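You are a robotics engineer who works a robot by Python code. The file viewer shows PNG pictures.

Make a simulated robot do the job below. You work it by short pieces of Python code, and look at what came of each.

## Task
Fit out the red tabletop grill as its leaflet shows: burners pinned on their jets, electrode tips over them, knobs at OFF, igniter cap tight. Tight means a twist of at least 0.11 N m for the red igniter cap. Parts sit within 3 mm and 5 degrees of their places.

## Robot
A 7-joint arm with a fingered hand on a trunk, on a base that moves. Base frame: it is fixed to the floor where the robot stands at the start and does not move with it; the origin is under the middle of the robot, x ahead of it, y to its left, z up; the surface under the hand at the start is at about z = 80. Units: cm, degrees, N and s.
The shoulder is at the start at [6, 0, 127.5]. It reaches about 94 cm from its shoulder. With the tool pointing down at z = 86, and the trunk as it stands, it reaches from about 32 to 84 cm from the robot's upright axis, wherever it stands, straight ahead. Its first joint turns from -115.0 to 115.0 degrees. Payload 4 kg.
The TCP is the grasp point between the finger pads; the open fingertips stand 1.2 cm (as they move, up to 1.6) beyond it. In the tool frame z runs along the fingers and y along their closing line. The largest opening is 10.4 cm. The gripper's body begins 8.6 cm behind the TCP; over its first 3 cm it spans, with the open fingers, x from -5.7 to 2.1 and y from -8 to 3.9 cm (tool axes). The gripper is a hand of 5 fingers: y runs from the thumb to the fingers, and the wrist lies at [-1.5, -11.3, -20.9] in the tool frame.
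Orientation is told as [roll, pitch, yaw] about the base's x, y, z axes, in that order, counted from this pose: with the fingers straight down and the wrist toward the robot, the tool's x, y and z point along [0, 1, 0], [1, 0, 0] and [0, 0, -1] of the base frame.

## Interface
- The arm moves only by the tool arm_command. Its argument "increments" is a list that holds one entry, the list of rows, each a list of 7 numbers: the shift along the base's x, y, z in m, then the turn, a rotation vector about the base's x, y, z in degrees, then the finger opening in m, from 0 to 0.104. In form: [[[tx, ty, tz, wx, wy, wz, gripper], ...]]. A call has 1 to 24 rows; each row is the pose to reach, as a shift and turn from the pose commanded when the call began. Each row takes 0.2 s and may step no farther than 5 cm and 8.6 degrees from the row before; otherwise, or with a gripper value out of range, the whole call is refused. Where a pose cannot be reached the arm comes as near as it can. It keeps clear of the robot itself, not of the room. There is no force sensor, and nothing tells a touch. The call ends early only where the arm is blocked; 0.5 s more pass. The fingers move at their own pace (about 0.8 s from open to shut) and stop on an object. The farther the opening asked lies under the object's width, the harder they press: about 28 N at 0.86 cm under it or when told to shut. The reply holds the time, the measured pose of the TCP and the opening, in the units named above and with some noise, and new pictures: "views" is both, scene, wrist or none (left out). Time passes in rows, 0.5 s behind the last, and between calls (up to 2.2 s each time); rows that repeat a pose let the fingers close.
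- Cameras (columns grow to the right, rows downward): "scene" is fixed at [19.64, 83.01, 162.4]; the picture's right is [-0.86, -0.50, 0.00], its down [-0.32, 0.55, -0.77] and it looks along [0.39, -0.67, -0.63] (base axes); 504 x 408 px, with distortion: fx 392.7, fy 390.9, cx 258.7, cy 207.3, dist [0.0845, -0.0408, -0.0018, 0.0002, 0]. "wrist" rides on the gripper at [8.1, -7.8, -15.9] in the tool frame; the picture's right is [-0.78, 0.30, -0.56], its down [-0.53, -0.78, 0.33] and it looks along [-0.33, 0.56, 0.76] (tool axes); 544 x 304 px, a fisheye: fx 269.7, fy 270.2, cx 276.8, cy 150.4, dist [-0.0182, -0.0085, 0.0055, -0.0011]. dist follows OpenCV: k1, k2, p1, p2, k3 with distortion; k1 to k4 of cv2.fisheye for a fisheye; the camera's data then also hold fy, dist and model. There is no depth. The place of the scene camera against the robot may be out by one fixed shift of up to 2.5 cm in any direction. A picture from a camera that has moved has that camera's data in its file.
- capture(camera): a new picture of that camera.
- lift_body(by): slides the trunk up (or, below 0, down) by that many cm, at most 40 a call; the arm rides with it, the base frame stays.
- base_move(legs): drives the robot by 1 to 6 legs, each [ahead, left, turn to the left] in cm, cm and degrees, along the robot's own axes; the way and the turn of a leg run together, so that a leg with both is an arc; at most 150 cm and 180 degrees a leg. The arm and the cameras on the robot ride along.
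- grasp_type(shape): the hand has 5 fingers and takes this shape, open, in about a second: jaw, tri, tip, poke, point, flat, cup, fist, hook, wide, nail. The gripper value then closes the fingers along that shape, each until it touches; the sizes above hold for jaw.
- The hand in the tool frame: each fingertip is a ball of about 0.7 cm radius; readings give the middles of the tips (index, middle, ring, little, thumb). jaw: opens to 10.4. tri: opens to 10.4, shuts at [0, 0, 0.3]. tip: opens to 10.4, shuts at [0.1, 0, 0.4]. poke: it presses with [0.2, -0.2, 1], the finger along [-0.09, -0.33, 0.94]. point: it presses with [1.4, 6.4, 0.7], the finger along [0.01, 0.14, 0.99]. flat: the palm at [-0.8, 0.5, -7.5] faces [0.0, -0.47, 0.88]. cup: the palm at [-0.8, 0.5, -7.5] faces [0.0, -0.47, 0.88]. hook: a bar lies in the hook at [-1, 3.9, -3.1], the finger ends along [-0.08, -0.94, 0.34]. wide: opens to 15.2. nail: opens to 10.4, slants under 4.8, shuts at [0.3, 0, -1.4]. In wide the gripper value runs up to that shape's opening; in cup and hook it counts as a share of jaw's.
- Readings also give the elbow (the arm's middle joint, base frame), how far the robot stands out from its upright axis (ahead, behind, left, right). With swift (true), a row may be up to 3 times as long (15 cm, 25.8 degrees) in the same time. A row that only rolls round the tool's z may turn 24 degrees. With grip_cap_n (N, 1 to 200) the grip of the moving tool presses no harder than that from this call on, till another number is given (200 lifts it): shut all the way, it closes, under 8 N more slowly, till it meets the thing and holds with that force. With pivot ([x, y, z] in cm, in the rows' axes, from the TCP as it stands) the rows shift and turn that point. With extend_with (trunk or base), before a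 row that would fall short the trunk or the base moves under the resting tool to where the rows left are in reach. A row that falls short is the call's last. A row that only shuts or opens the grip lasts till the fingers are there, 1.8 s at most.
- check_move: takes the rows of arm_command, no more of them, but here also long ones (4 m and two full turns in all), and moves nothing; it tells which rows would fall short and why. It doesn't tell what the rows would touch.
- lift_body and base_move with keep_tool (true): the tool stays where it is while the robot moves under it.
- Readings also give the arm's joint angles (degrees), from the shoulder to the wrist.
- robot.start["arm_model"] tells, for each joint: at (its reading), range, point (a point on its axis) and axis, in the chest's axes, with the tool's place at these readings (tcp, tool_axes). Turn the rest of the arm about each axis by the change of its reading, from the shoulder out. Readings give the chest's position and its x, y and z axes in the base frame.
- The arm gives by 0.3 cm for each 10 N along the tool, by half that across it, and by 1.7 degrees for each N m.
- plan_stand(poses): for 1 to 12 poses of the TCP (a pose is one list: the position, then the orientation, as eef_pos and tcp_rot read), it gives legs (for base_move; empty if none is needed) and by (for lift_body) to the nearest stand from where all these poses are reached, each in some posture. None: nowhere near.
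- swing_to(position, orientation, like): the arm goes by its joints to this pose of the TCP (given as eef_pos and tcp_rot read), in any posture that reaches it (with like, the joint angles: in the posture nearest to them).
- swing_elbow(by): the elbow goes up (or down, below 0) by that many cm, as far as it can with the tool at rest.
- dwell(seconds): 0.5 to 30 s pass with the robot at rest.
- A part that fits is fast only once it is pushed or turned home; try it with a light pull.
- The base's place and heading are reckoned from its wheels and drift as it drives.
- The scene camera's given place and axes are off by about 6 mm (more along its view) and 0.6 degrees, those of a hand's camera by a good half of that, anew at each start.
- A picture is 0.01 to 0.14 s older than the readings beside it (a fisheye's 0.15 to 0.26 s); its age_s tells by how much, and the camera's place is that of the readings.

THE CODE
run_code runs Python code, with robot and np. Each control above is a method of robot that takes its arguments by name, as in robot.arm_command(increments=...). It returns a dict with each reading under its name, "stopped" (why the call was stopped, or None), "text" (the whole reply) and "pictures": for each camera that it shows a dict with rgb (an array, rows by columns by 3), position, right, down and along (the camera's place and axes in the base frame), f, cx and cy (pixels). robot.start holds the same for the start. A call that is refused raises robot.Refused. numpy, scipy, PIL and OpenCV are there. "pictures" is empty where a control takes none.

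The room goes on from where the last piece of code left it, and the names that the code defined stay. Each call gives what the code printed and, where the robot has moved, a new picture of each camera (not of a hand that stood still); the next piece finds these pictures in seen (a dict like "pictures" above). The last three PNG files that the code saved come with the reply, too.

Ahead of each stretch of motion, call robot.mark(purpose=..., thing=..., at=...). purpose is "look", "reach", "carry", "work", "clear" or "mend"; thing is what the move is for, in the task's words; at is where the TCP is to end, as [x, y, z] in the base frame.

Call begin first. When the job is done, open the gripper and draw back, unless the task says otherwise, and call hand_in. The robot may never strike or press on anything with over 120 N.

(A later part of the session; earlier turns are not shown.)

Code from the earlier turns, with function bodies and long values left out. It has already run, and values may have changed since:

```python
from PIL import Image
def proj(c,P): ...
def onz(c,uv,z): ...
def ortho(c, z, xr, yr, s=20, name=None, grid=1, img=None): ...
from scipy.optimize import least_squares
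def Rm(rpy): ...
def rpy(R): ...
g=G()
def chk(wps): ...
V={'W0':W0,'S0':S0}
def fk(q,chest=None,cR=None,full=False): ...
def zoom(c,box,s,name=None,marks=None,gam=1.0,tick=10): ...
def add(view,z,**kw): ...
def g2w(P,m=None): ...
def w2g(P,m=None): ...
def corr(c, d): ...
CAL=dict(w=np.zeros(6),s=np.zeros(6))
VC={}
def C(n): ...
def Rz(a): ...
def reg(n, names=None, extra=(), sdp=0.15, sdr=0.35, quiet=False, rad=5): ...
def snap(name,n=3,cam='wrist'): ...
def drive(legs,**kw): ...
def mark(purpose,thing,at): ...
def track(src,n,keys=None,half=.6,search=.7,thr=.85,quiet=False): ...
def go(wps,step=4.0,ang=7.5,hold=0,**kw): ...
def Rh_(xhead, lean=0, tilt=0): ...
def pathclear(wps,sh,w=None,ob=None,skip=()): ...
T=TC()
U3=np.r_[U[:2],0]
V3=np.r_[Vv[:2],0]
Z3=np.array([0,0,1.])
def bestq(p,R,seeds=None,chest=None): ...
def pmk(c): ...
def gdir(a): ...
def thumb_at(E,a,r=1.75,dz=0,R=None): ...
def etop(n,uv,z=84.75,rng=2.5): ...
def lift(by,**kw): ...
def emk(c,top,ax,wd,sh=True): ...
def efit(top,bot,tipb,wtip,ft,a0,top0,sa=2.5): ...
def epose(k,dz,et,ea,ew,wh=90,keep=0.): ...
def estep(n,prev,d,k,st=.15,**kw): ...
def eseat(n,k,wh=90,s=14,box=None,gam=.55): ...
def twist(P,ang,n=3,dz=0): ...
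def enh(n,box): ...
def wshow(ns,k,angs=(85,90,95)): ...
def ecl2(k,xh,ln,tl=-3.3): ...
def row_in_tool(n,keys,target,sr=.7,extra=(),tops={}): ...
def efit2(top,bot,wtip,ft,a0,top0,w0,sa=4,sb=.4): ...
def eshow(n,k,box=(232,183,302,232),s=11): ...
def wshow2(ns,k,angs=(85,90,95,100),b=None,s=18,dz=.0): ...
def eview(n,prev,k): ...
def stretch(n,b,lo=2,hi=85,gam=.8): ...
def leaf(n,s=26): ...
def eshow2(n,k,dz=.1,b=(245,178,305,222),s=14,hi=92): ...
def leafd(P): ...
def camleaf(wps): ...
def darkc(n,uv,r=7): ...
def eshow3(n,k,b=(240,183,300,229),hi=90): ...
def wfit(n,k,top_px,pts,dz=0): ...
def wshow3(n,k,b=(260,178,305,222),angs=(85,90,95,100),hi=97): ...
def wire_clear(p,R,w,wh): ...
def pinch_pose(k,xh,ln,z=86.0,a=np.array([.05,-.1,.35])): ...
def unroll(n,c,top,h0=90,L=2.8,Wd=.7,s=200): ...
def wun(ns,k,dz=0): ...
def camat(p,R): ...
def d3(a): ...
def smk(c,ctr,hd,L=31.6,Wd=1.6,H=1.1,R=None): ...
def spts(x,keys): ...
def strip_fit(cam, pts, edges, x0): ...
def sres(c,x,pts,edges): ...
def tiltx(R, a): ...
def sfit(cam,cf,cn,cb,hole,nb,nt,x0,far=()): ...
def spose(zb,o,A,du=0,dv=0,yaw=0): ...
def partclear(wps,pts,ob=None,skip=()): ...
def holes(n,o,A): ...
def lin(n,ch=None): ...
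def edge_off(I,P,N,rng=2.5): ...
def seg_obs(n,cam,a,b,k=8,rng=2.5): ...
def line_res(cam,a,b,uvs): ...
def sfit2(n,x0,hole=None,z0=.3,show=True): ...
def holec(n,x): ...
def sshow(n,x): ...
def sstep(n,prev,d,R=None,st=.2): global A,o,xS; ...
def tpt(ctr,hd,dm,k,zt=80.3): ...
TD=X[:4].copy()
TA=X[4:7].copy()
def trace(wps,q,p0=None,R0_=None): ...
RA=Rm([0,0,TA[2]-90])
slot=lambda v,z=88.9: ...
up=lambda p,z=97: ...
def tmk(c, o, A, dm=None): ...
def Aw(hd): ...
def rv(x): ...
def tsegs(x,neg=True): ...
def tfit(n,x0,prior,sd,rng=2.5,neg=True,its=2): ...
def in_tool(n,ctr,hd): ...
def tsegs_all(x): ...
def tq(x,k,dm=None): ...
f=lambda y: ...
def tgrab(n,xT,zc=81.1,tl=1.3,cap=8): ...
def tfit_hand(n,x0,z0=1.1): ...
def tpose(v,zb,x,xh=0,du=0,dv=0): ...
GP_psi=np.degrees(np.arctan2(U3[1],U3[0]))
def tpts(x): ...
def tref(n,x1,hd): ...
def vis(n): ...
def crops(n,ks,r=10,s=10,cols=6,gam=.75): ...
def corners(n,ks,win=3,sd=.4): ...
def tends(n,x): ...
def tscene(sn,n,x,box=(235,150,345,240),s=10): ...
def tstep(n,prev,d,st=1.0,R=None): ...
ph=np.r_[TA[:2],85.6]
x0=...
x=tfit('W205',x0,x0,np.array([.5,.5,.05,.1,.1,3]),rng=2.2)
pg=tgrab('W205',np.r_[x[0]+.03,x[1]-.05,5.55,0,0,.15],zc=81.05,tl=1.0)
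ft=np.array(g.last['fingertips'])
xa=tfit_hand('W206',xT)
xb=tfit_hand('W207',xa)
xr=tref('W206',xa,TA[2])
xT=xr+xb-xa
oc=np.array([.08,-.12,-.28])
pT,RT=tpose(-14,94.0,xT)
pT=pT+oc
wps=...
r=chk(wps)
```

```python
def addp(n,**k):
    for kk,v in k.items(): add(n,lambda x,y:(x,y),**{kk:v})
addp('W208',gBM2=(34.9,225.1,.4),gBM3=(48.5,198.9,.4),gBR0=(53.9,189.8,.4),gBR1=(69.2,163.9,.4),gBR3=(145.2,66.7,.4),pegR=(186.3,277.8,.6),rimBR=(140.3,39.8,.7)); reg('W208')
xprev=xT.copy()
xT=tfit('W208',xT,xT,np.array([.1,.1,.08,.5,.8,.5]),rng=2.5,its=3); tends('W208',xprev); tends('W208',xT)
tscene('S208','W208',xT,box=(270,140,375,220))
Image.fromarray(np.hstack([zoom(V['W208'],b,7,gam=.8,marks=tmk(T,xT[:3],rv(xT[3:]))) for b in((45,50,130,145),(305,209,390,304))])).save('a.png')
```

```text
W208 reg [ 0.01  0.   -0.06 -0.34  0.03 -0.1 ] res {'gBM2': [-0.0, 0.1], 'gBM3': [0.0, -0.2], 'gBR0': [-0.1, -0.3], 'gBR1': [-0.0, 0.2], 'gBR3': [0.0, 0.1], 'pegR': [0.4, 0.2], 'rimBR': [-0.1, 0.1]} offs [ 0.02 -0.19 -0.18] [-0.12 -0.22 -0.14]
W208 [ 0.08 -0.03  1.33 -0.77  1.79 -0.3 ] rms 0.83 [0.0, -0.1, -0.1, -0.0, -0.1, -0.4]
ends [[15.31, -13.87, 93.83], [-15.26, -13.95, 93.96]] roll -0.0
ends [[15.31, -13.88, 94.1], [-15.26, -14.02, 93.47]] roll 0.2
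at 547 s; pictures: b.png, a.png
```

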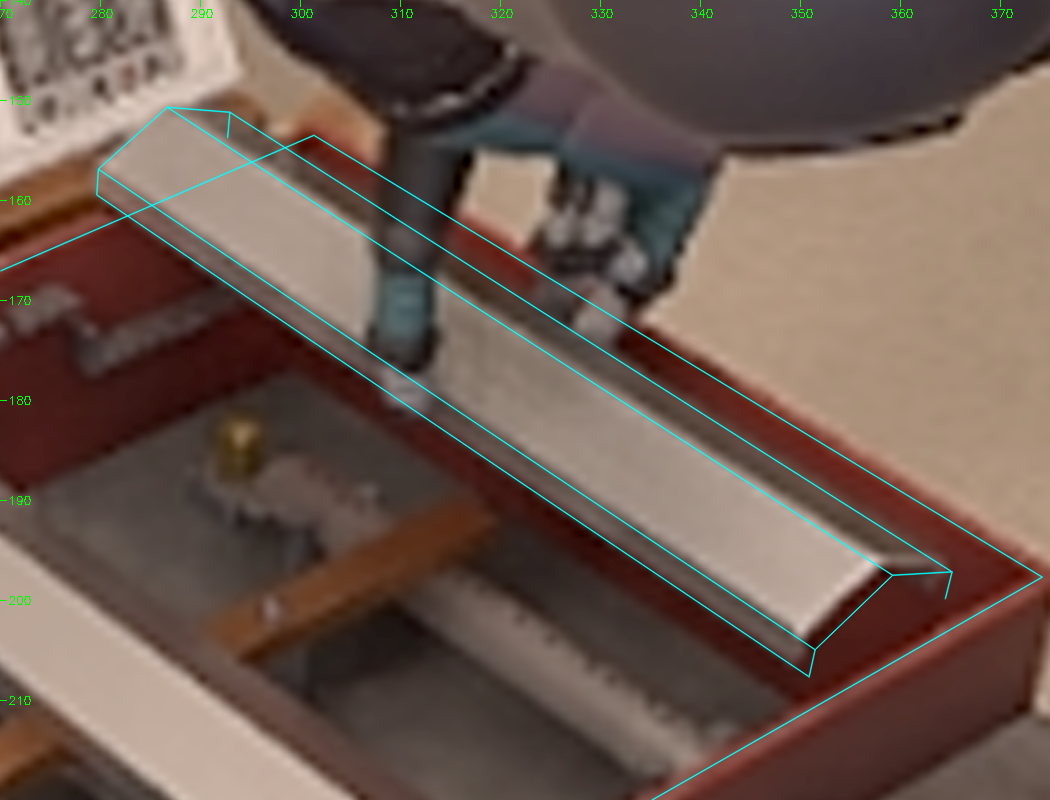

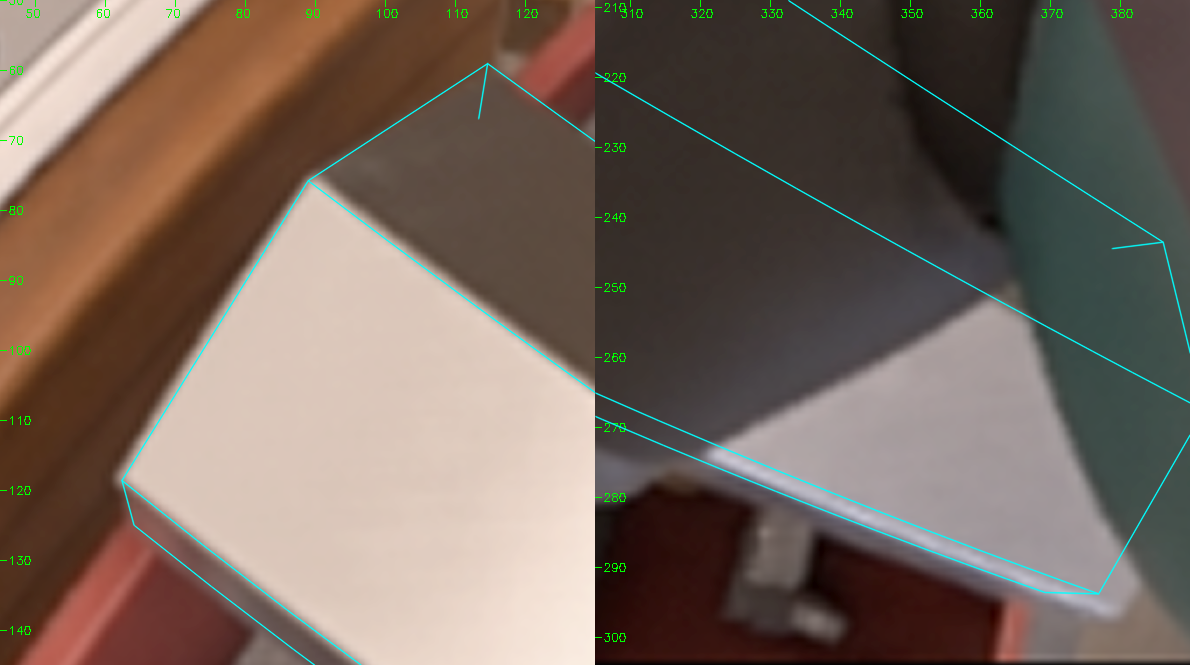

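```python
def tcorn(pts,x0):
    ks=[(1,1,'e'),(1,0,'r'),(1,-1,'e'),(-1,-1,'e')]
    r=least_squares(lambda y:np.r_[np.concatenate([(proj(T,tq(y,k))-uv)/.5 for k,uv in zip(ks,pts)]),(y-x0)/np.array([.15,.12,.1,.7,1.5,1])],x0); print(r.x.round(2),(r.fun[:8]*.5).round(1)); return r.x
xT=tcorn(np.array([(114.5,59),(89,75.5),(62.2,118.3),(380.3,296.3)]),xprev); E=tends('W208',xT)
m=(E[0]+E[1])/2; yaw=np.degrees(np.arctan2(E[0][1]-E[1][1],30.5)); print(m,yaw)
tstep('W209','W208',-m[0]*U3-(m[1]+14)*V3*.7-2.3*Z3,R=Rz(-yaw*.8)@g.R)
```

```text
[ 0.09 -0.14  1.11 -0.72  0.68  0.27] [ 0.3  0.3 -0.2  0.   0.  -0.2 -0.2 -0.2]
ends [[15.32, -13.92, 94.02], [-15.25, -13.76, 93.99]] roll 0.1
[  0.037 -13.84   94.004] -0.3088237040172685
t 548.4 pos [ 51.68 -12.73  92.65] rot [  -0.3    0.4 -111.7] w 5.23 | cmd [ 51.59 -12.62  92.64] [  -0.4    0.6 -111.8] | q [-61.3, 86.8, -60.8, 112.0, 56.3, 50.0, 84.1] 
W209 reg [-0.09  0.    0.01 -0.23 -0.18 -0.07] res {'gBM2': [-0.1, 0.3], 'gBM3': [0.1, -0.3], 'gBR0': [-0.2, -0.3], 'gBR1': [0.2, 0.1], 'gBR3': [0.1, 0.2], 'rimBR': [-0.7, -0.2]} offs [ 0.06 -0.07 -0.13] [-0.11 -0.13  0.06]
[[0.92, 3.2, 0.4], [-0.89, 3.22, 0.43], [0.03, -3.59, 0.35]]
ends [[15.29, -14.15, 91.7], [-15.28, -14.01, 91.62]] roll 0.1
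at 548 s; pictures: scene, wrist, a.png
```

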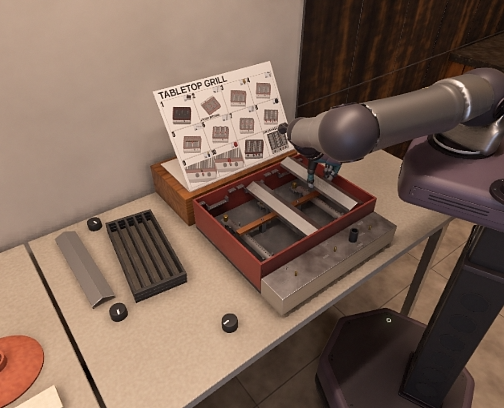

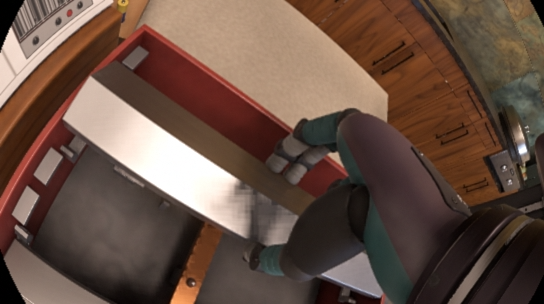

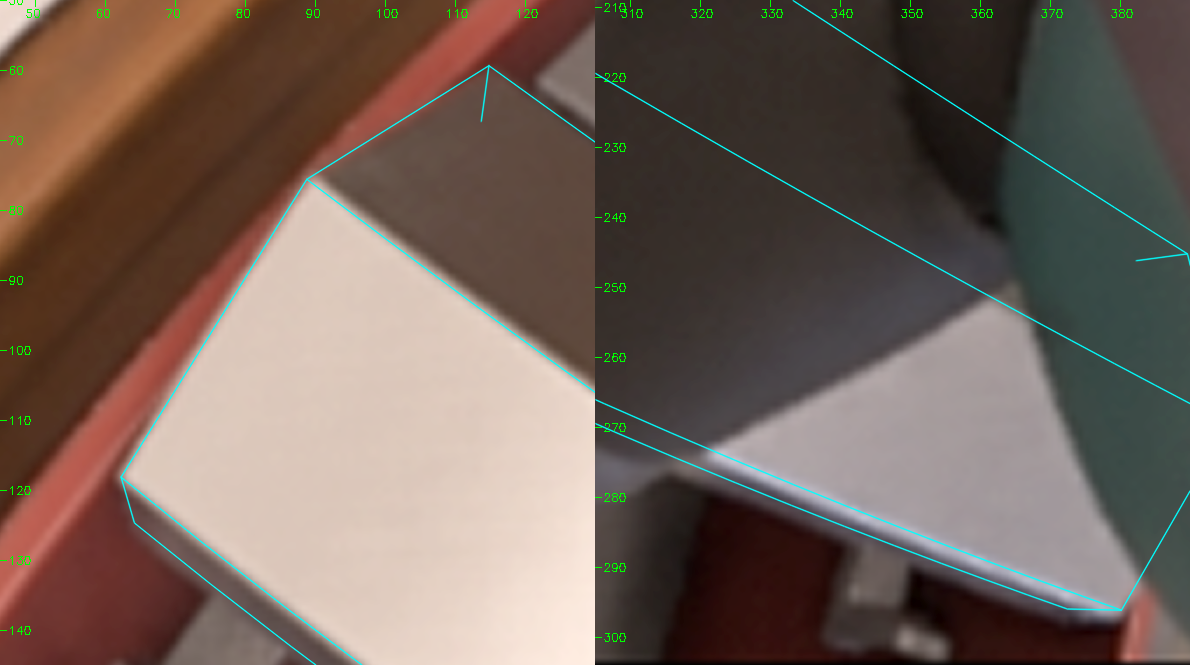

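```python
tstep('W210','W209',.04*V3-3.75*Z3,st=.8)
```

```text
t 550.1 pos [ 51.73 -12.66  89.18] rot [  -0.4    0.3 -111.9] w 5.23 | cmd [ 51.6  -12.58  88.89] [  -0.4    0.6 -111.8] | q [-59.9, 90.3, -56.9, 108.9, 58.3, 47.8, 86.3] 
W210 reg [ 0.08 -0.    0.02 -0.22  0.04  0.04] res {'gBM3': [0.0, 0.2], 'gBR0': [-0.3, 0.0], 'gBR1': [0.3, -0.3], 'gBR3': [-0.0, 0.1]} offs [ 0.1  -0.22 -0.4 ] [-0.01 -0.16  0.26]
[[0.92, 3.2, 0.4], [-0.89, 3.22, 0.43], [0.03, -3.59, 0.35]]
ends [[15.21, -14.04, 88.21], [-15.37, -13.79, 88.13]] roll 0.2
at 550 s; pictures: scene, wrist, a.png
```

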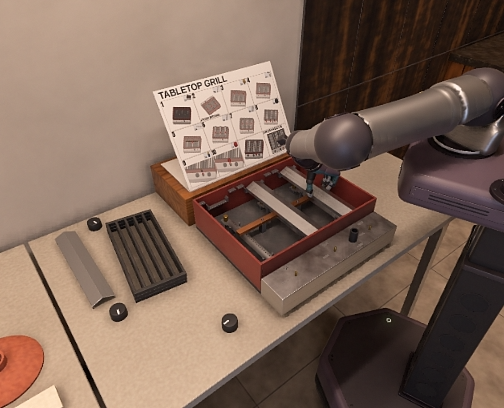

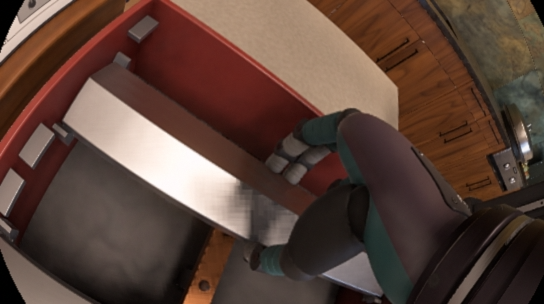

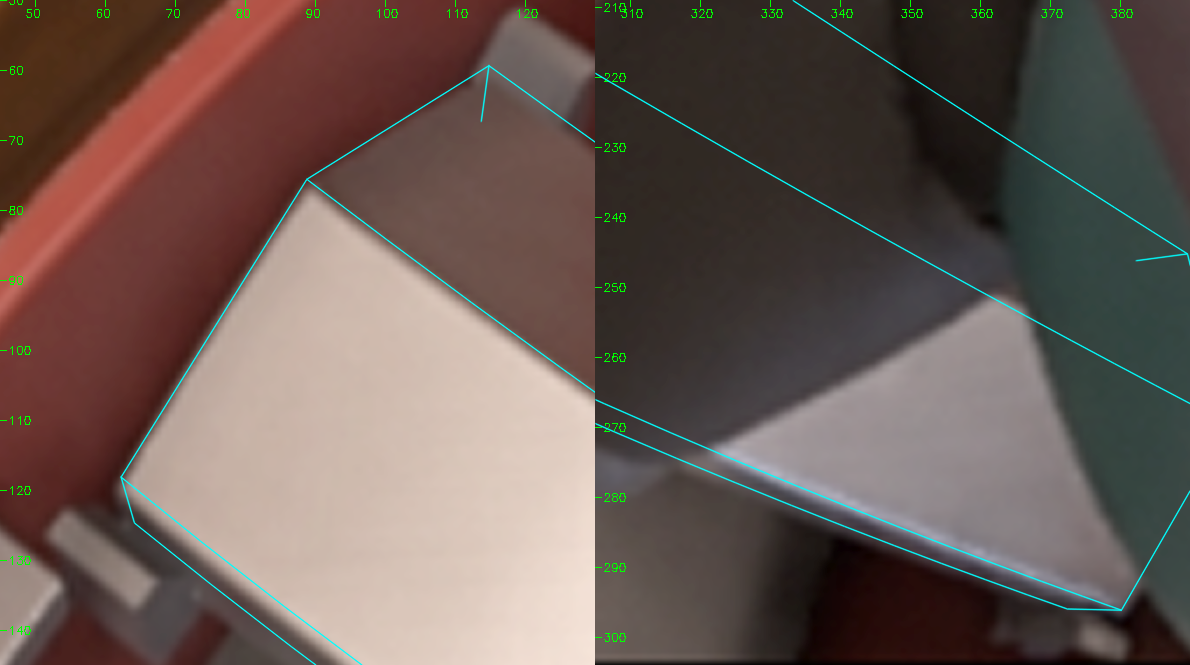

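```python
mark('clear','heat tent',g.p+5*Z3)
go([(None,None,7.1)],hold=0)
go([(g.p+5*Z3,None,None,2)],hold=1); snap('W211',3); VC['W211']=VC['W208'].copy(); track('W208','W211',quiet=True); reg('W211')
x0=in_tool('W211',g2w(np.array([0,-14,88.05])),GP_psi)
Image.fromarray(np.hstack([zoom(V['W211'],b,7,gam=.8,marks=tmk(T,x0[:3],rv(x0[3:]))) for b in((50,75,135,170),(295,209,380,304))])).save('a.png')
tscene('S211','W211',x0,box=(235,155,365,245),s=9)
```

```text
t 551.6 pos [ 51.67 -12.52  88.87] rot [  -0.3    0.5 -111.9] w 7.14 | cmd [ 51.6  -12.58  88.89] [  -0.4    0.6 -111.8] | q [-59.9, 90.4, -56.7, 108.8, 58.4, 47.7, 86.4] 
t 552.8 pos [ 51.6  -12.58  94.02] rot [  -0.4    0.5 -112. ] w 7.14 | cmd [ 51.6  -12.58  93.89] [  -0.4    0.6 -111.8] | q [-62.0, 85.7, -61.9, 112.8, 55.4, 50.9, 83.9] 
W211 reg [-0.1  -0.06  0.15 -0.21  0.01 -0.09] res {'gBM2': [-0.1, 0.1], 'gBM3': [0.1, -0.3], 'gBR0': [-0.1, -0.3], 'gBR1': [0.1, 0.2], 'gBR3': [0.1, 0.3], 'pegR': [0.3, -0.1], 'rimBR': [-0.6, -0.0]} offs [ 0.19 -0.19 -0.04] [-0.14 -0.25  0.06]
at 553 s; pictures: scene, wrist, a.png, b.png
```

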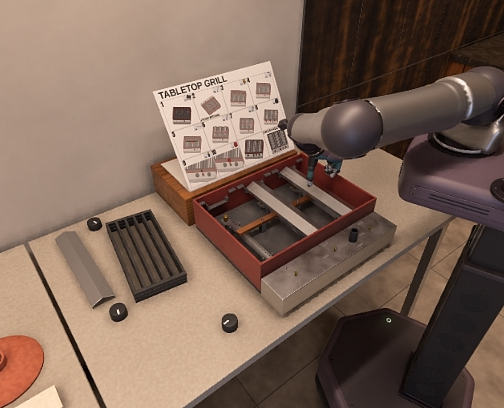

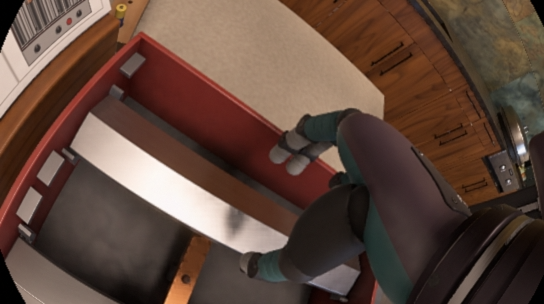

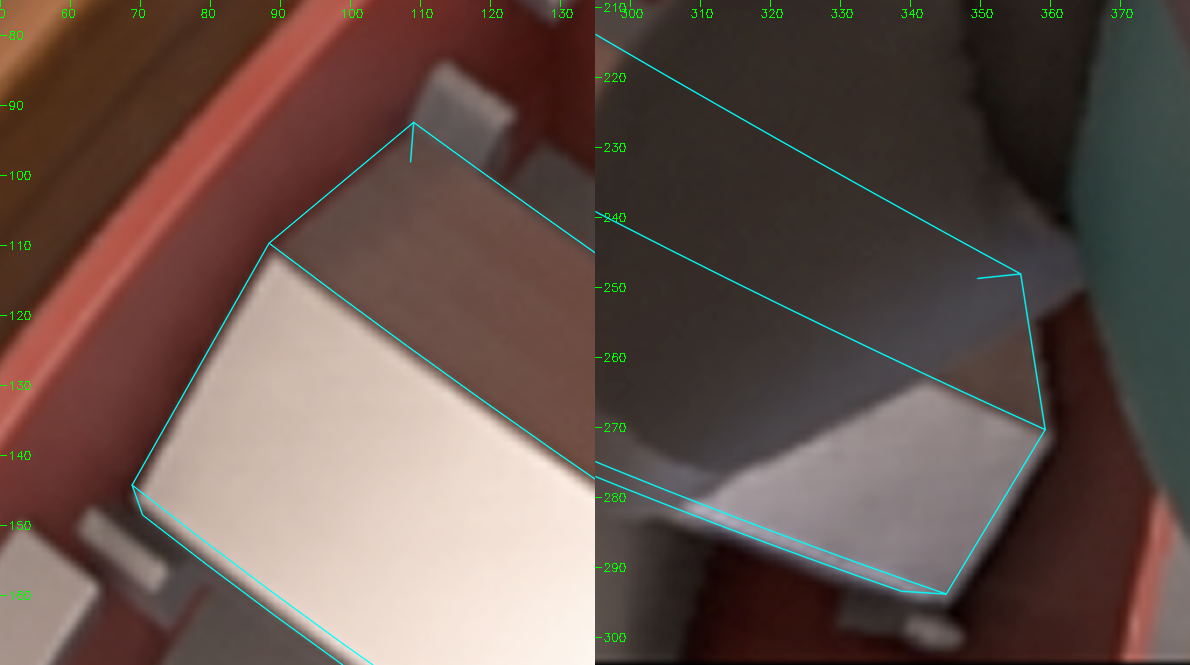

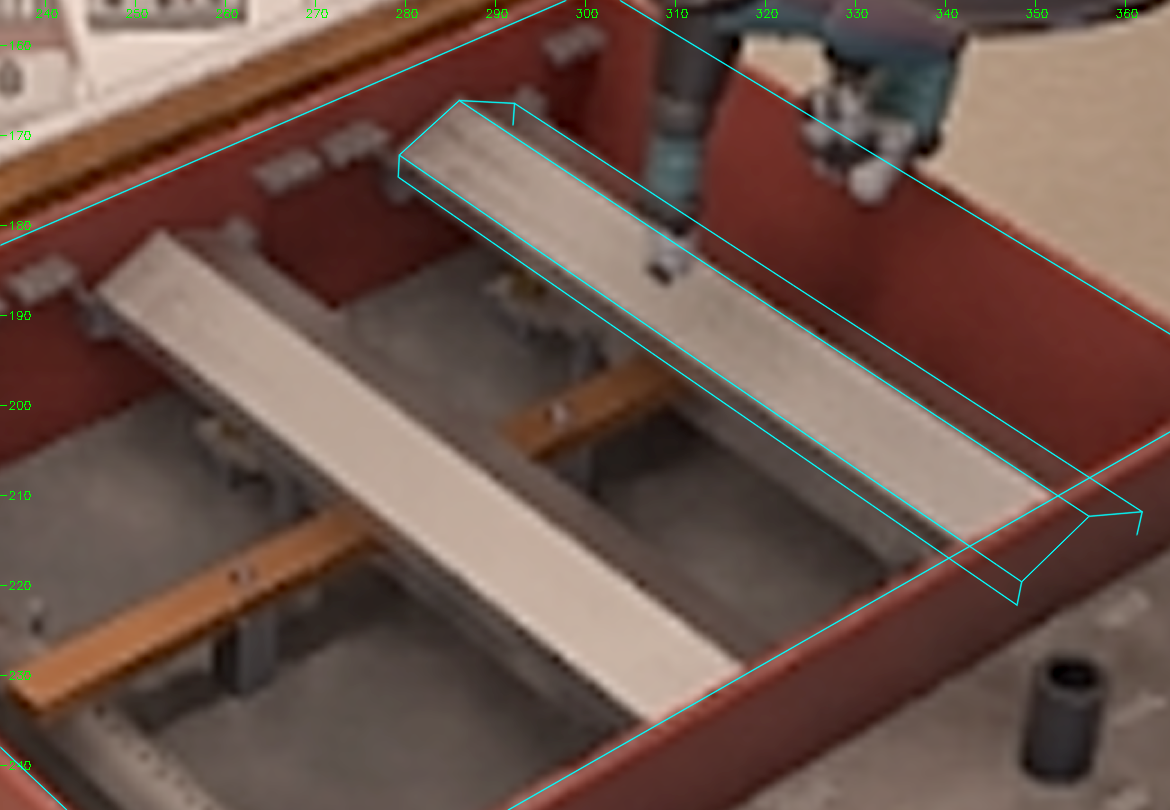

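```python
snap('S212',6,cam='scene'); c=C('S212')
Image.fromarray(zoom(V['S212'],(45,200,250,340),5.8,tick=10,gam=.75)).save('a.png')
ctr=np.array([86,30,83.5]); L=[]
for n in V:
    try:
        cc=C(n); d=ctr-cc['position']; dist=np.linalg.norm(d); a=np.degrees(np.arccos(d@cc['along']/dist)); u=proj(cc,ctr)
        if n[0]=='W' and a<70 and 0<u[0]<544 and 0<u[1]<304: L.append((round(dist,1),n,u.round().tolist()))
    except Exception as e: pass
print(sorted(L)[:14]); print(g.last['stands out'],g.last['robot x, y, heading'],g.odo,g.last['chest position'])
```

```text
[(np.float64(34.7), 'W19', [309.0, 67.0]), (np.float64(41.0), 'W13', [355.0, 76.0]), (np.float64(41.8), 'W18', [108.0, 35.0]), (np.float64(46.9), 'W12', [248.0, 77.0]), (np.float64(50.0), 'W180', [478.0, 281.0]), (np.float64(50.0), 'W180b', [479.0, 281.0]), (np.float64(50.1), 'W179', [480.0, 278.0]), (np.float64(50.1), 'W179b', [479.0, 278.0]), (np.float64(50.2), 'W178', [479.0, 278.0]), (np.float64(50.2), 'W178b', [479.0, 278.0]), (np.float64(50.3), 'W175', [476.0, 273.0]), (np.float64(50.3), 'W175b', [476.0, 273.0]), (np.float64(50.3), 'W177', [477.0, 274.0]), (np.float64(50.3), 'W177b', [477.0, 274.0])]
[47.7, 27.6, 39.1, 27.6] [12.49, -8.16, -0.1] [-0.097 -0.115  0.102] [12.76, -7.82, 128.66]
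at 553 s; pictures: a.png
```

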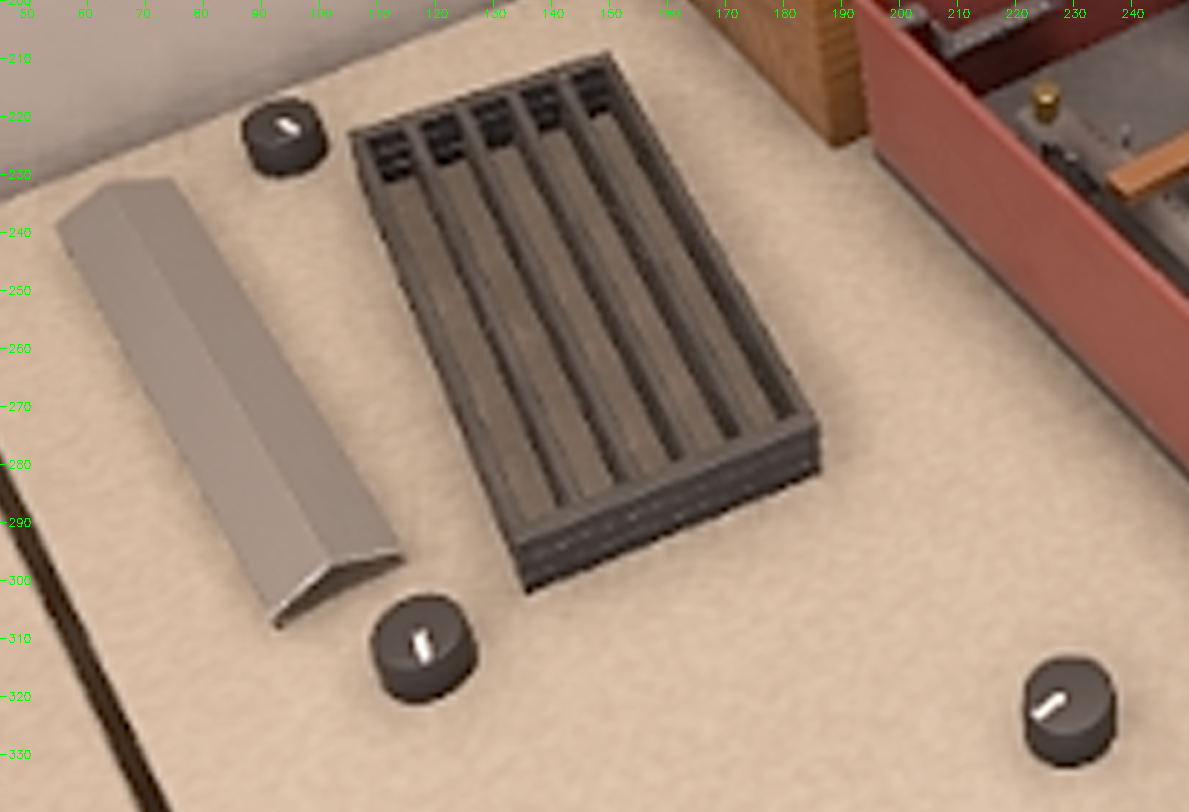

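```python
c=C('S212')
rC=[onz(c,np.array(q),80.3+TD[3]) for q in((63.7,231.3),(102,297.3))]; print(np.round(rC,2),np.linalg.norm(rC[0]-rC[1]))
TC=np.r_[((rC[0]+rC[1])/2)[:2],np.degrees(np.arctan2(*(rC[0]-rC[1])[[1,0]]))]; print('TC',TC,w2g(np.r_[TC[:2],0]))
G4=np.array([onz(c,np.array(q),83.55) for q in((105.2,222.6),(149.8,208.8),(186.3,272.6),(132.9,293.6))]); print(G4.round(2),[np.linalg.norm(G4[i]-G4[i-1]).round(2) for i in range(4)])
GS=np.r_[G4.mean(0)[:2],np.degrees(np.arctan2(*(G4[0]+G4[1]-G4[2]-G4[3])[[1,0]]))]; print('GS',GS,w2g(np.r_[GS[:2],0]))
KN={k:onz(c,np.array(q),82.7) for k,q in dict(k1=(229.5,320),k2=(117.6,309.7),k3=(93.6,222.3)).items()}; print({k:(v.round(1),w2g(v).round(1)) for k,v in KN.items()})
Image.fromarray(np.vstack([zoom(V['W19'],(200,0,420,130),5,gam=.55),zoom(V['W13'],(270,20,490,130),5,gam=.55)])).save('a.png')
Image.fromarray(zoom(V['S212'],(250,280,504,408),4.5,gam=.55)).save('b.png')
```

```text
[[111.29  36.45  82.56]
 [ 83.1   48.04  82.56]] 30.476143838137606
TC [ 97.193  42.246 -22.347] [21.94  53.616  0.   ]
[[102.9   28.29  83.55]
 [ 96.05  16.59  83.55]
 [ 69.51  31.84  83.55]
 [ 76.62  43.9   83.55]] [np.float64(30.57), np.float64(13.56), np.float64(30.61), np.float64(14.0)]
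GS [ 86.27   30.154 -30.295] [16.296 38.328  0.   ]
{'k1': (array([51.9, 37.8, 82.7]), array([-18.5,  32.7,  82.7])), 'k2': (array([76.9, 48.9, 82.7]), array([ 0.6, 52.2, 82.7])), 'k3': (array([106.9,  29.4,  82.7]), array([35.7, 45.3, 82.7]))}
at 553 s; pictures: a.png, b.png
```

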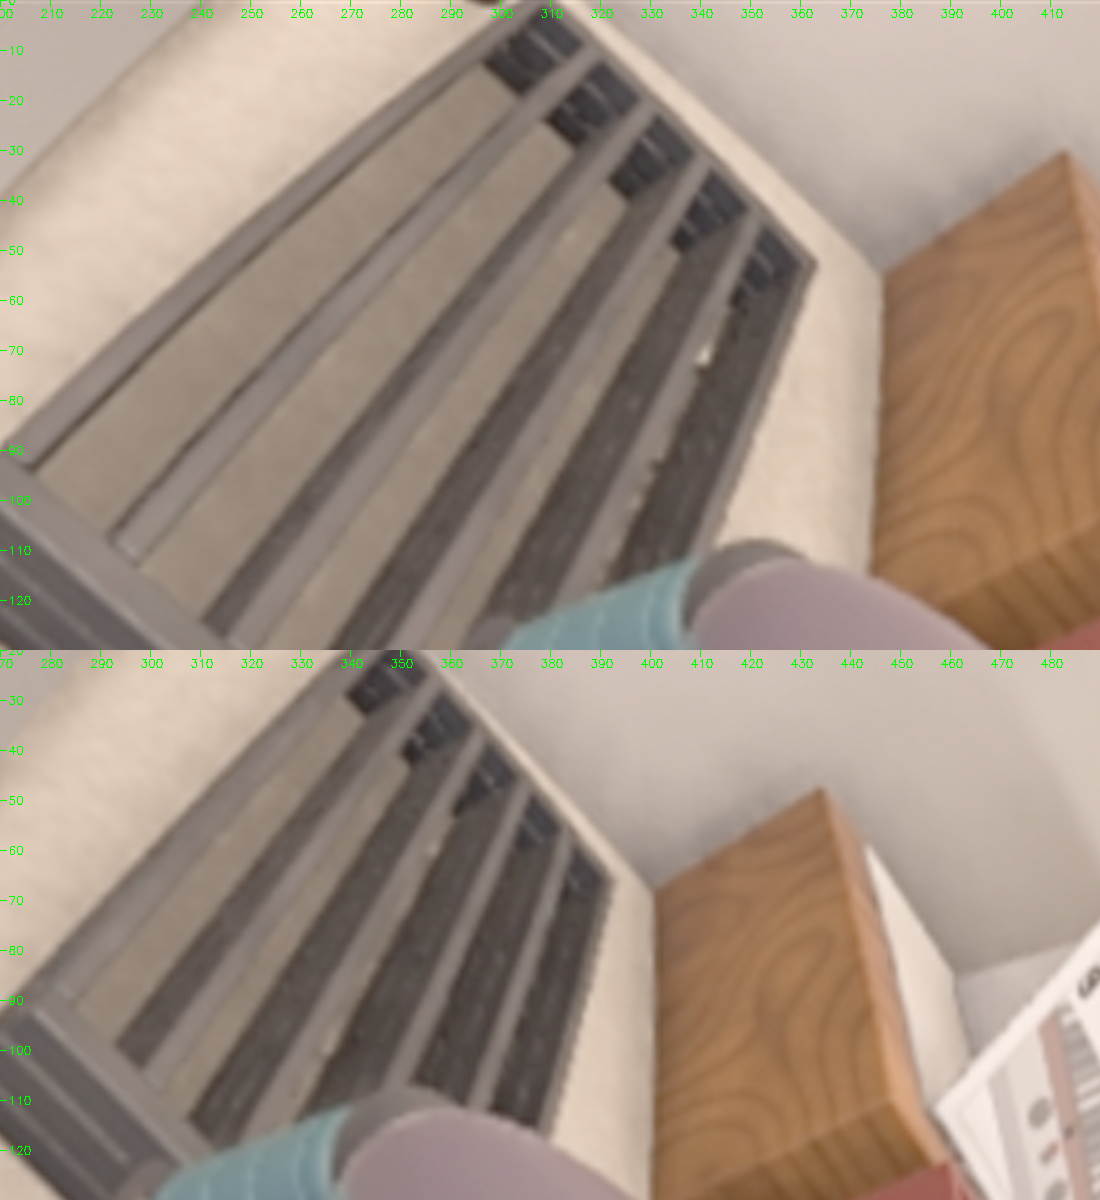

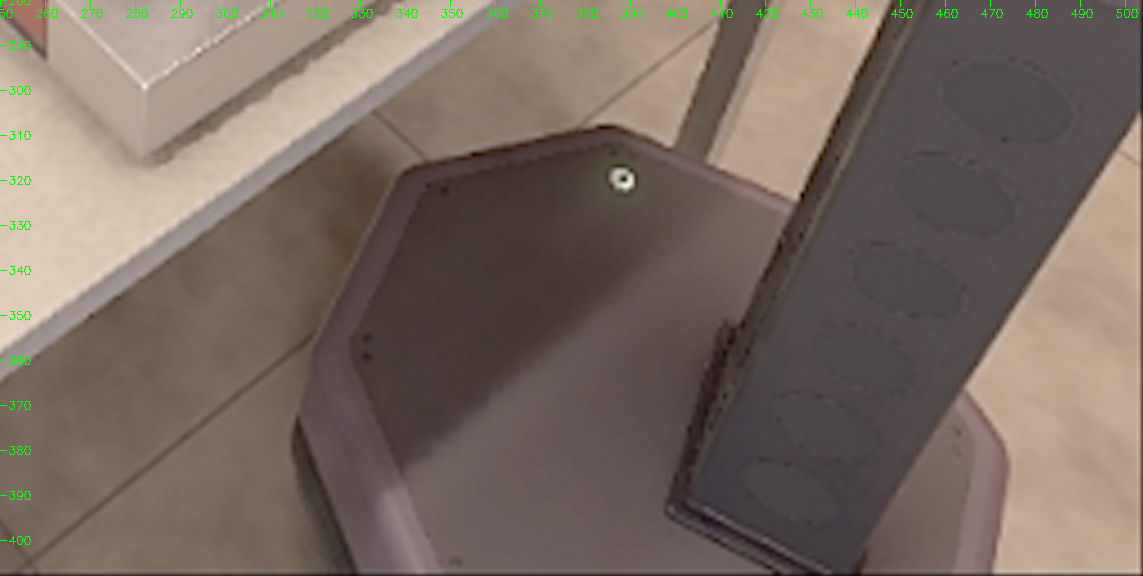

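```python
c=C('S212'); print([w2g(onz(c,np.array(q),80.3)).round(1) for q in((48,277),(77,340),(250,359),(340,302))])
B2=g2w(np.array([-37,27,0.]))[:2]; Bn=np.array([12.6,-8.1]); DL=np.r_[B2-Bn,0]; print(B2,DL)
RC=Rm([0,0,TC[2]-90]); pC=np.r_[TC[:2],81.3]; RG=Rm([0,0,GS[2]-90]); pG=np.r_[GS[:2],83.5]
def chks(wps,p0=None):
    chk([(None if w[0] is None else np.array(w[0])-DL,w[1],None) for w in wps])
st=g.p+DL+3*Z3
chks([(st,None),(up(pC,88),RC),(pC,RC),(up(pC,96),RC),(up(slot(14)),Rh_(0,0)),(slot(14),Rh_(0,0)),(up(slot(14)),Rh_(0,0)),(up(pG,90),RG),(pG,RG),(up(pG,96),RG),(up(slot(-14)),Rh_(0,0)),(slot(-14,91.5),Rh_(0,0)),(up(pG,96),RG),(slot(0,91.5),Rh_(0,0))])
for nm,P in(('k3',KN['k3']),('k2',KN['k2']),('R',g2w(np.array([-20.67,-14,90]))),('M',g2w(np.array([-20.67,0,90]))),('L',g2w(np.array([-20.67,14,90])))):
    print(nm,[(y,bestq(P-DL,Rm([0,0,y]))[0]) for y in range(-180,180,45)])
```

```text
[array([24.1, 62.1, 80.3]), array([ 0.3, 62.4, 80.3]), array([-28.2,  33.9,  80.3]), array([-29.8,   6.3,  80.3])]
[32.583 39.457] [19.983 47.557  0.   ]
every row is in reach
fingertips at the last pose, as now bent (base frame): [[36.2, -51.2, 91.2], [34.5, -50.5, 91.2], [34.8, -45.3, 97.1], [33.9, -44.8, 97.8], [38.6, -42.8, 91.3]]
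Traceback (most recent call last):
  File "code317", line 9, in <module>
    print(nm,[(y,bestq(P-DL,Rm([0,0,y]))[0]) for y in range(-180,180,45)])
                 ~~~~~^^^^^^^^^^^^^^^^^^
  File "code120", line 8, in bestq
    r=least_squares(f,q1); mg=np.minimum(r.x-QR[:,0],QR[:,1]-r.x).min()-20*np.linalg.norm(r.fun[:6])
  File "code120", line 6, in f
    a,A=fk(q,chest); mg=np.minimum(q-QR[:,0],QR[:,1]-q)
        ~~^^^^^^^^^
  File "code6", line 6, in fk
    pts.append(R@PT[i]+t)
               ~^~~~~~
ValueError: setting an array element with a sequence. The requested array has an inhomogeneous shape after 1 dimensions. The detected shape was (2,) + inhomogeneous part.
at 553 s; pictures: scene, wrist
```

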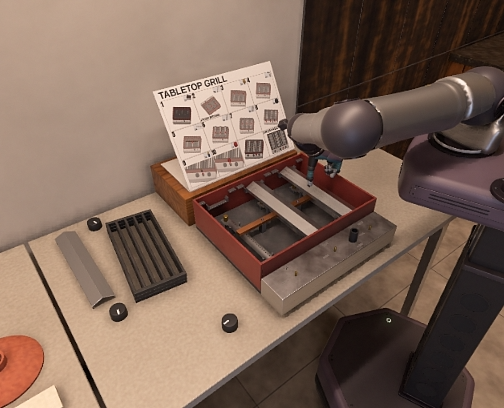

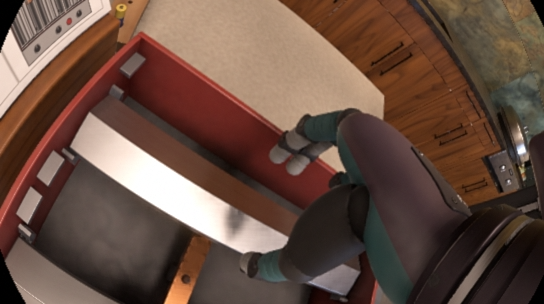

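```python
am=robot.start['arm_model']
PT=np.array(am['point']); print(fk(np.array(g.last['joint angles']))[0],g.last['eef_pos'])
B2=g2w(np.array([-38,23,0.]))[:2]; DL=np.r_[B2-Bn,0]; print(B2,DL); st=g.p+DL+3*Z3
chks([(st,None),(up(pC,88),RC),(pC,RC),(up(pC,96),RC),(up(slot(14)),Rh_(0,0)),(slot(14),Rh_(0,0)),(up(slot(14)),Rh_(0,0)),(up(pG,90),RG),(pG,RG),(up(pG,96),RG),(up(slot(-14)),Rh_(0,0)),(slot(-14,91.5),Rh_(0,0)),(up(pG,96),RG),(slot(0,91.5),Rh_(0,0))])
for nm_,P in(('k3',KN['k3']),('k2',KN['k2']),('R',g2w(np.array([-20.67,-14,90]))),('M',g2w(np.array([-20.67,0,90]))),('L',g2w(np.array([-20.67,14,90])))):
    print(nm_,(P-DL-np.r_[Bn,0]).round(1),[(y,bestq(P-DL,Rm([0,0,y]))[0]) for y in range(-180,180,45)])
```

```text
[ 51.51  -12.396  94.093] [51.67, -12.56, 94.02]
[30.167 36.116] [17.567 44.216  0.   ]
would fall short: row 3 (row 3: joint 4 at its end (1 is at the shoulder); short by 2.3 cm and 0.0 degrees; another posture of the arm reaches the last pose; with extend_with the robot looks for a place from which the rows are in reach)
fingertips at the last pose, as now bent (base frame): [[38.6, -47.8, 91.2], [36.9, -47.1, 91.2], [37.3, -42.0, 97.1], [36.3, -41.5, 97.8], [41.0, -39.5, 91.3]]
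k3 [76.7 -6.8 82.7] [(-180, -251), (-135, -183), (-90, -60), (-45, 35), (0, 42), (45, -4), (90, -136), (135, -232)]
k2 [46.7 12.8 82.7] [(-180, 34), (-135, 35), (-90, 47), (-45, 51), (0, 42), (45, 46), (90, 61), (135, 38)]
R [  2.3 -40.8  90. ] [(-180, 50), (-135, 35), (-90, 30), (-45, 33), (0, 30), (45, 30), (90, 30), (135, 46)]
M [  7.5 -27.8  90. ] [(-180, 31), (-135, 18), (-90, 13), (-45, 20), (0, 30), (45, 30), (90, 30), (135, 43)]
L [ 12.7 -14.8  90. ] [(-180, 20), (-135, 11), (-90, 3), (-45, 5), (0, 13), (45, 23), (90, 28), (135, 27)]
at 553 s; pictures: scene, wrist
```

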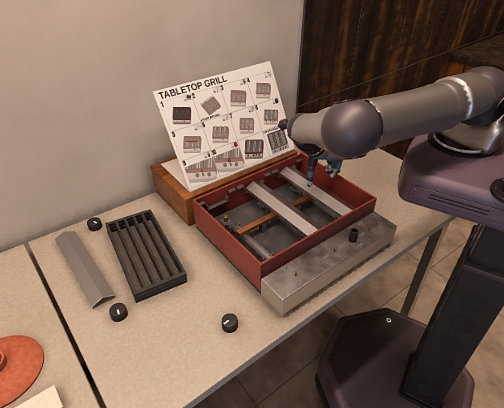

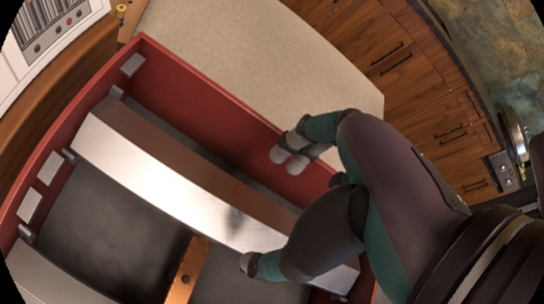

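```python
c=C('S212')
for z in(20,25,30,35):
    print(z,[(onz(c,np.array(q),z)[:2]-Bn).round(1).tolist() for q in((384,308),(339,317),(319,357),(473,382),(400,393),(439,405),(411,352))])
print([w2g(onz(c,np.array(q),80.3)).round(1) for q in((250,354.5),(340,292),(357,280))])
Image.fromarray(zoom(V['W82'],(380,0,544,304),3,gam=.6)).save('a.png')
```

```text
20 [[11.2, -28.5], [26.2, -14.1], [26.3, 7.2], [-25.6, -12.9], [-4.1, 5.0], [-16.7, 2.1], [-3.6, -13.4]]
25 [[11.0, -24.3], [25.5, -10.4], [25.6, 10.1], [-24.6, -9.3], [-3.7, 8.0], [-15.9, 5.2], [-3.3, -9.7]]
30 [[10.8, -20.2], [24.8, -6.8], [24.8, 13.0], [-23.5, -5.7], [-3.4, 11.0], [-15.1, 8.3], [-3.0, -6.1]]
35 [[10.6, -16.0], [24.1, -3.1], [24.1, 15.9], [-22.4, -2.0], [-3.0, 14.0], [-14.4, 11.4], [-2.7, -2.5]]
[array([-27.4,  33.3,  80.3]), array([-27.6,   4. ,  80.3]), array([-27.6,  -2.7,  80.3])]
at 553 s; pictures: a.png
```

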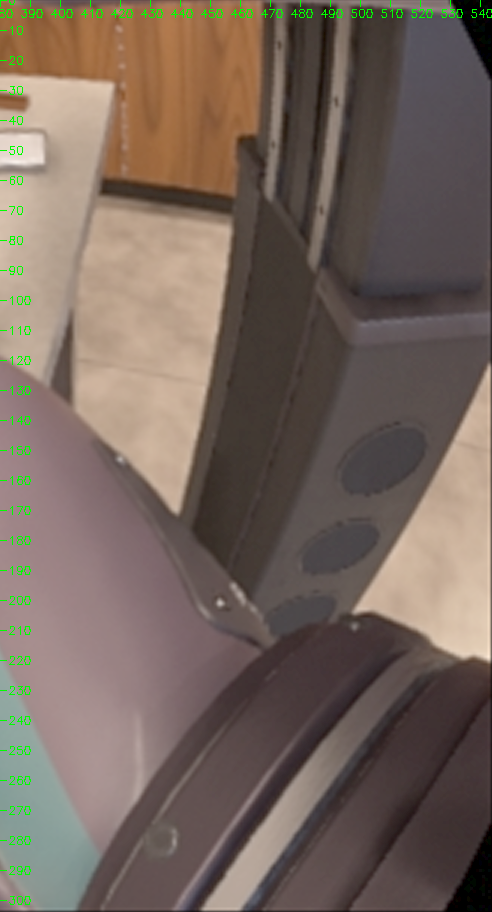

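```python
B2=g2w(np.array([-35,23.5,0.]))[:2]; DL=np.r_[B2-Bn,0]; print(B2,DL); st=g.p+DL+3*Z3
r=chk([(None if w[0] is None else np.array(w[0])-DL,w[1],None) for w in [(st,None),(up(pC,88),RC),(pC-.4*Z3+np.array([.8,0,0]),RC),(up(pC,96),RC),(up(slot(14)),Rh_(0,0)),(slot(14),Rh_(0,0)),(up(slot(14)),Rh_(0,0)),(up(pG,90),RG),(pG,RG),(up(pG,96),RG),(up(slot(-14)),Rh_(0,0)),(slot(-14,91.5),Rh_(0,0)),(up(pG,96),RG),(slot(0,91.5),Rh_(0,0))]])
if 'every row' in r['text']:
    mark('reach','heat tent',st)
    go([(g.p+3.5*Z3,None,7.4)])
    drive([[float(DL[0]),float(DL[1]),0]])
    print(g.p,w2g(g.p)); snap('W213',3)
    Image.fromarray(zoom(V['W213'],(0,0,544,304),2.3,gam=.7)).save('a.png'); vis('W213')
```

```text
[33.138 35.464] [20.538 43.564  0.   ]
every row is in reach
fingertips at the last pose, as now bent (base frame): [[35.6, -47.2, 91.2], [34.0, -46.5, 91.2], [34.3, -41.3, 97.1], [33.3, -40.8, 97.8], [38.0, -38.8, 91.3]]
t 554.0 pos [ 51.53 -12.5   97.45] rot [  -0.3    0.5 -111.8] w 7.41 | cmd [ 51.6  -12.58  97.39] [  -0.4    0.6 -111.8] | q [-63.6, 81.7, -66.4, 115.2, 51.8, 53.6, 82.6] 
time_s: 557.0
eef_pos: [72.53, 31.72, 97.59]
tcp_rot: [-0.2, 0.3, -112.1]
width: 7.41
shape: tri
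fingertips: [[0.88, 4.45, 0.41], [-0.88, 4.44, 0.37], [-2.51, -0.71, -5.52], [-3.58, -0.83, -6.1], [-0.08, -4.48, 0.3]]
joint angles: [-63.5, 81.7, -66.4, 115.4, 51.9, 53.4, 82.4]
elbow: [55.37, 67.05, 133.44]
trunk travel left (down, up): [-86.3, 12.7]
robot x, y, heading: [33.64, 36.15, -0.6]
stands out: [47.6, 27.6, 39.3, 27.6]
chest position: [33.78, 36.34, 128.32]
chest axes: [[1.0, -0.0085, -0.001], [0.0085, 1.0, -0.0011], [0.001, 0.001, 1.0]]
[72.377 31.734 97.59 ] [ 2.812 34.629 97.59 ]
padL [223.7  69.9]; sockL [336.7 134.9]; stemL [384.6 167.7]; fLl [327.7 148.1]; rLl [249.6  89.2]; fLr [331.4 132.9]; rLr [257.6  75.4]; padM [256.5  26.9]; sockM [346.4  86.8]; stemM [387.8 113.2]; fMl [340.3  92.8]; rMl [278.2  40.8]; fMr [342.4  82.6]; rMr [283.4  32.4]; padR [278.5   0.2]; sockR [352.3  53.4]; stemR [388.2  74.6]; fRl [347.9  55.4]; rRl [296.9  10.9]; fRr [349.2  48.4]; rRr [300.4   5.5]; pegL [297.2  66.2]; rimBL [187.6  39.7]; rimFL [382.1 187.1]; flBL [171.1  85.3]; panFL [385.6 215.6]; panBL [357.  194.7]; pegR [313.8  28.7]; rimFR [386.8  40. ]; panFR [392.1  70.1]; panBR [373.   49.6]; tube [395.4  88.3]; gBL0 [199.3  52.5]; gBL1 [208.5  42.2]; gBL2 [237.5  12. ]; gBL3 [243.8   5.9]; gFL0 [367.4 178.9]; gFL1 [369.1 166.4]; gFL2 [373.6 125.3]; gFL3 [374.4 116. ]; gBM0 [245.8   3.9]; gFM0 [374.6 112.9]; gFM1 [375.3 104.5]; gFM2 [376.9  77.1]; gFM3 [377.1  70.9]; gFR0 [377.2  68.8]; gFR1 [377.4  63.1]; gFR2 [377.9  44.5]; gFR3 [377.9  40.2];
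at 557 s; pictures: scene, wrist, a.png
```

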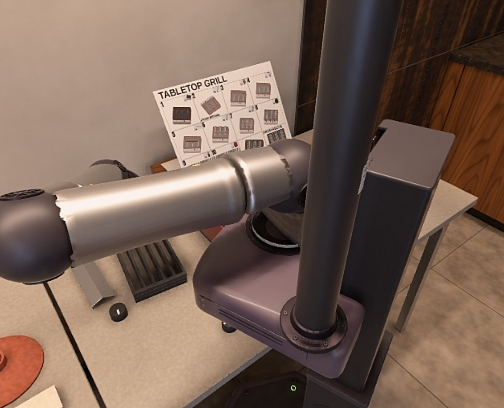

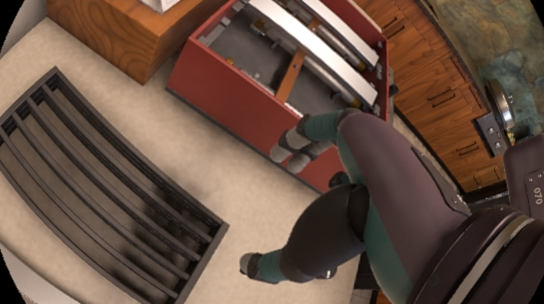

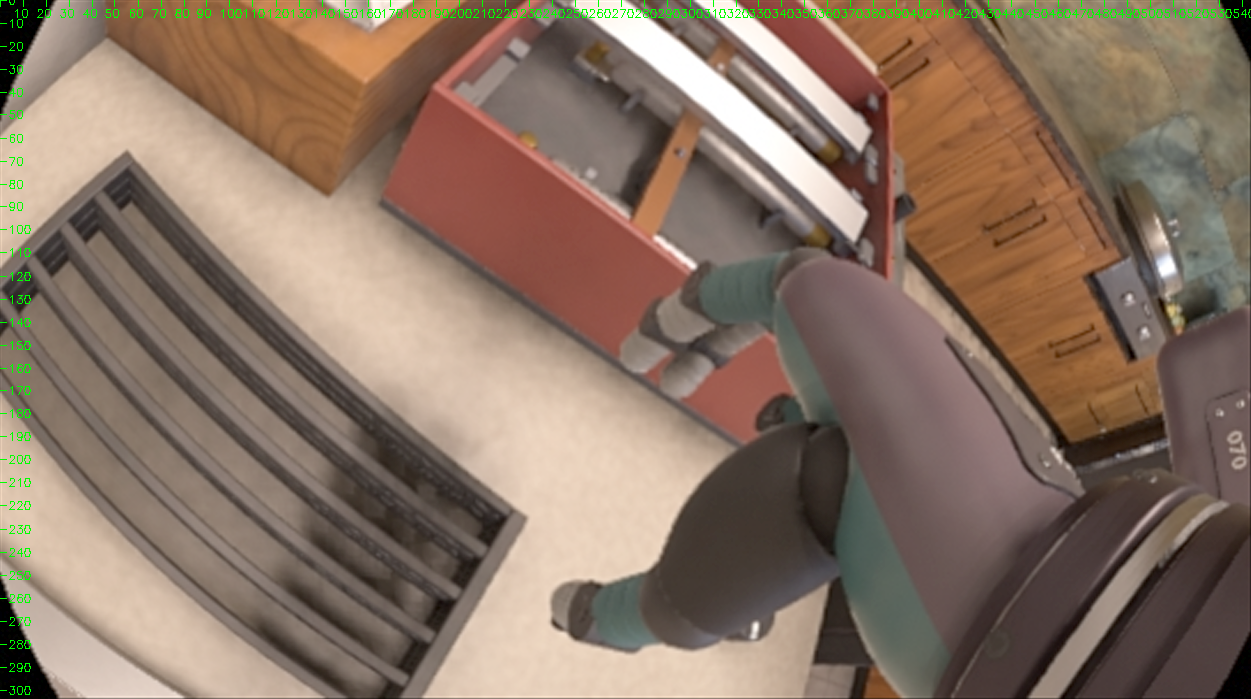

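```python
crops('W213',['rimBL','pegL','pegR','rimFR','gBL0','gBL1','gBL2','gFM0','gFM3','gFR0','rLr','tube'],r=10)
Image.fromarray(np.hstack([zoom(V['W213'],b,9,tick=5,gam=.7) for b in((40,55,80,95),(205,205,245,245),(155,264,195,304))])).save('b.png')
Image.fromarray(ortho(corr(V['W213'],CAL['w']),83.55,(66,106),(12,48),26,grid=2)).save('c.png')
```

```text
at 557 s; pictures: a.png, b.png, c.png
```

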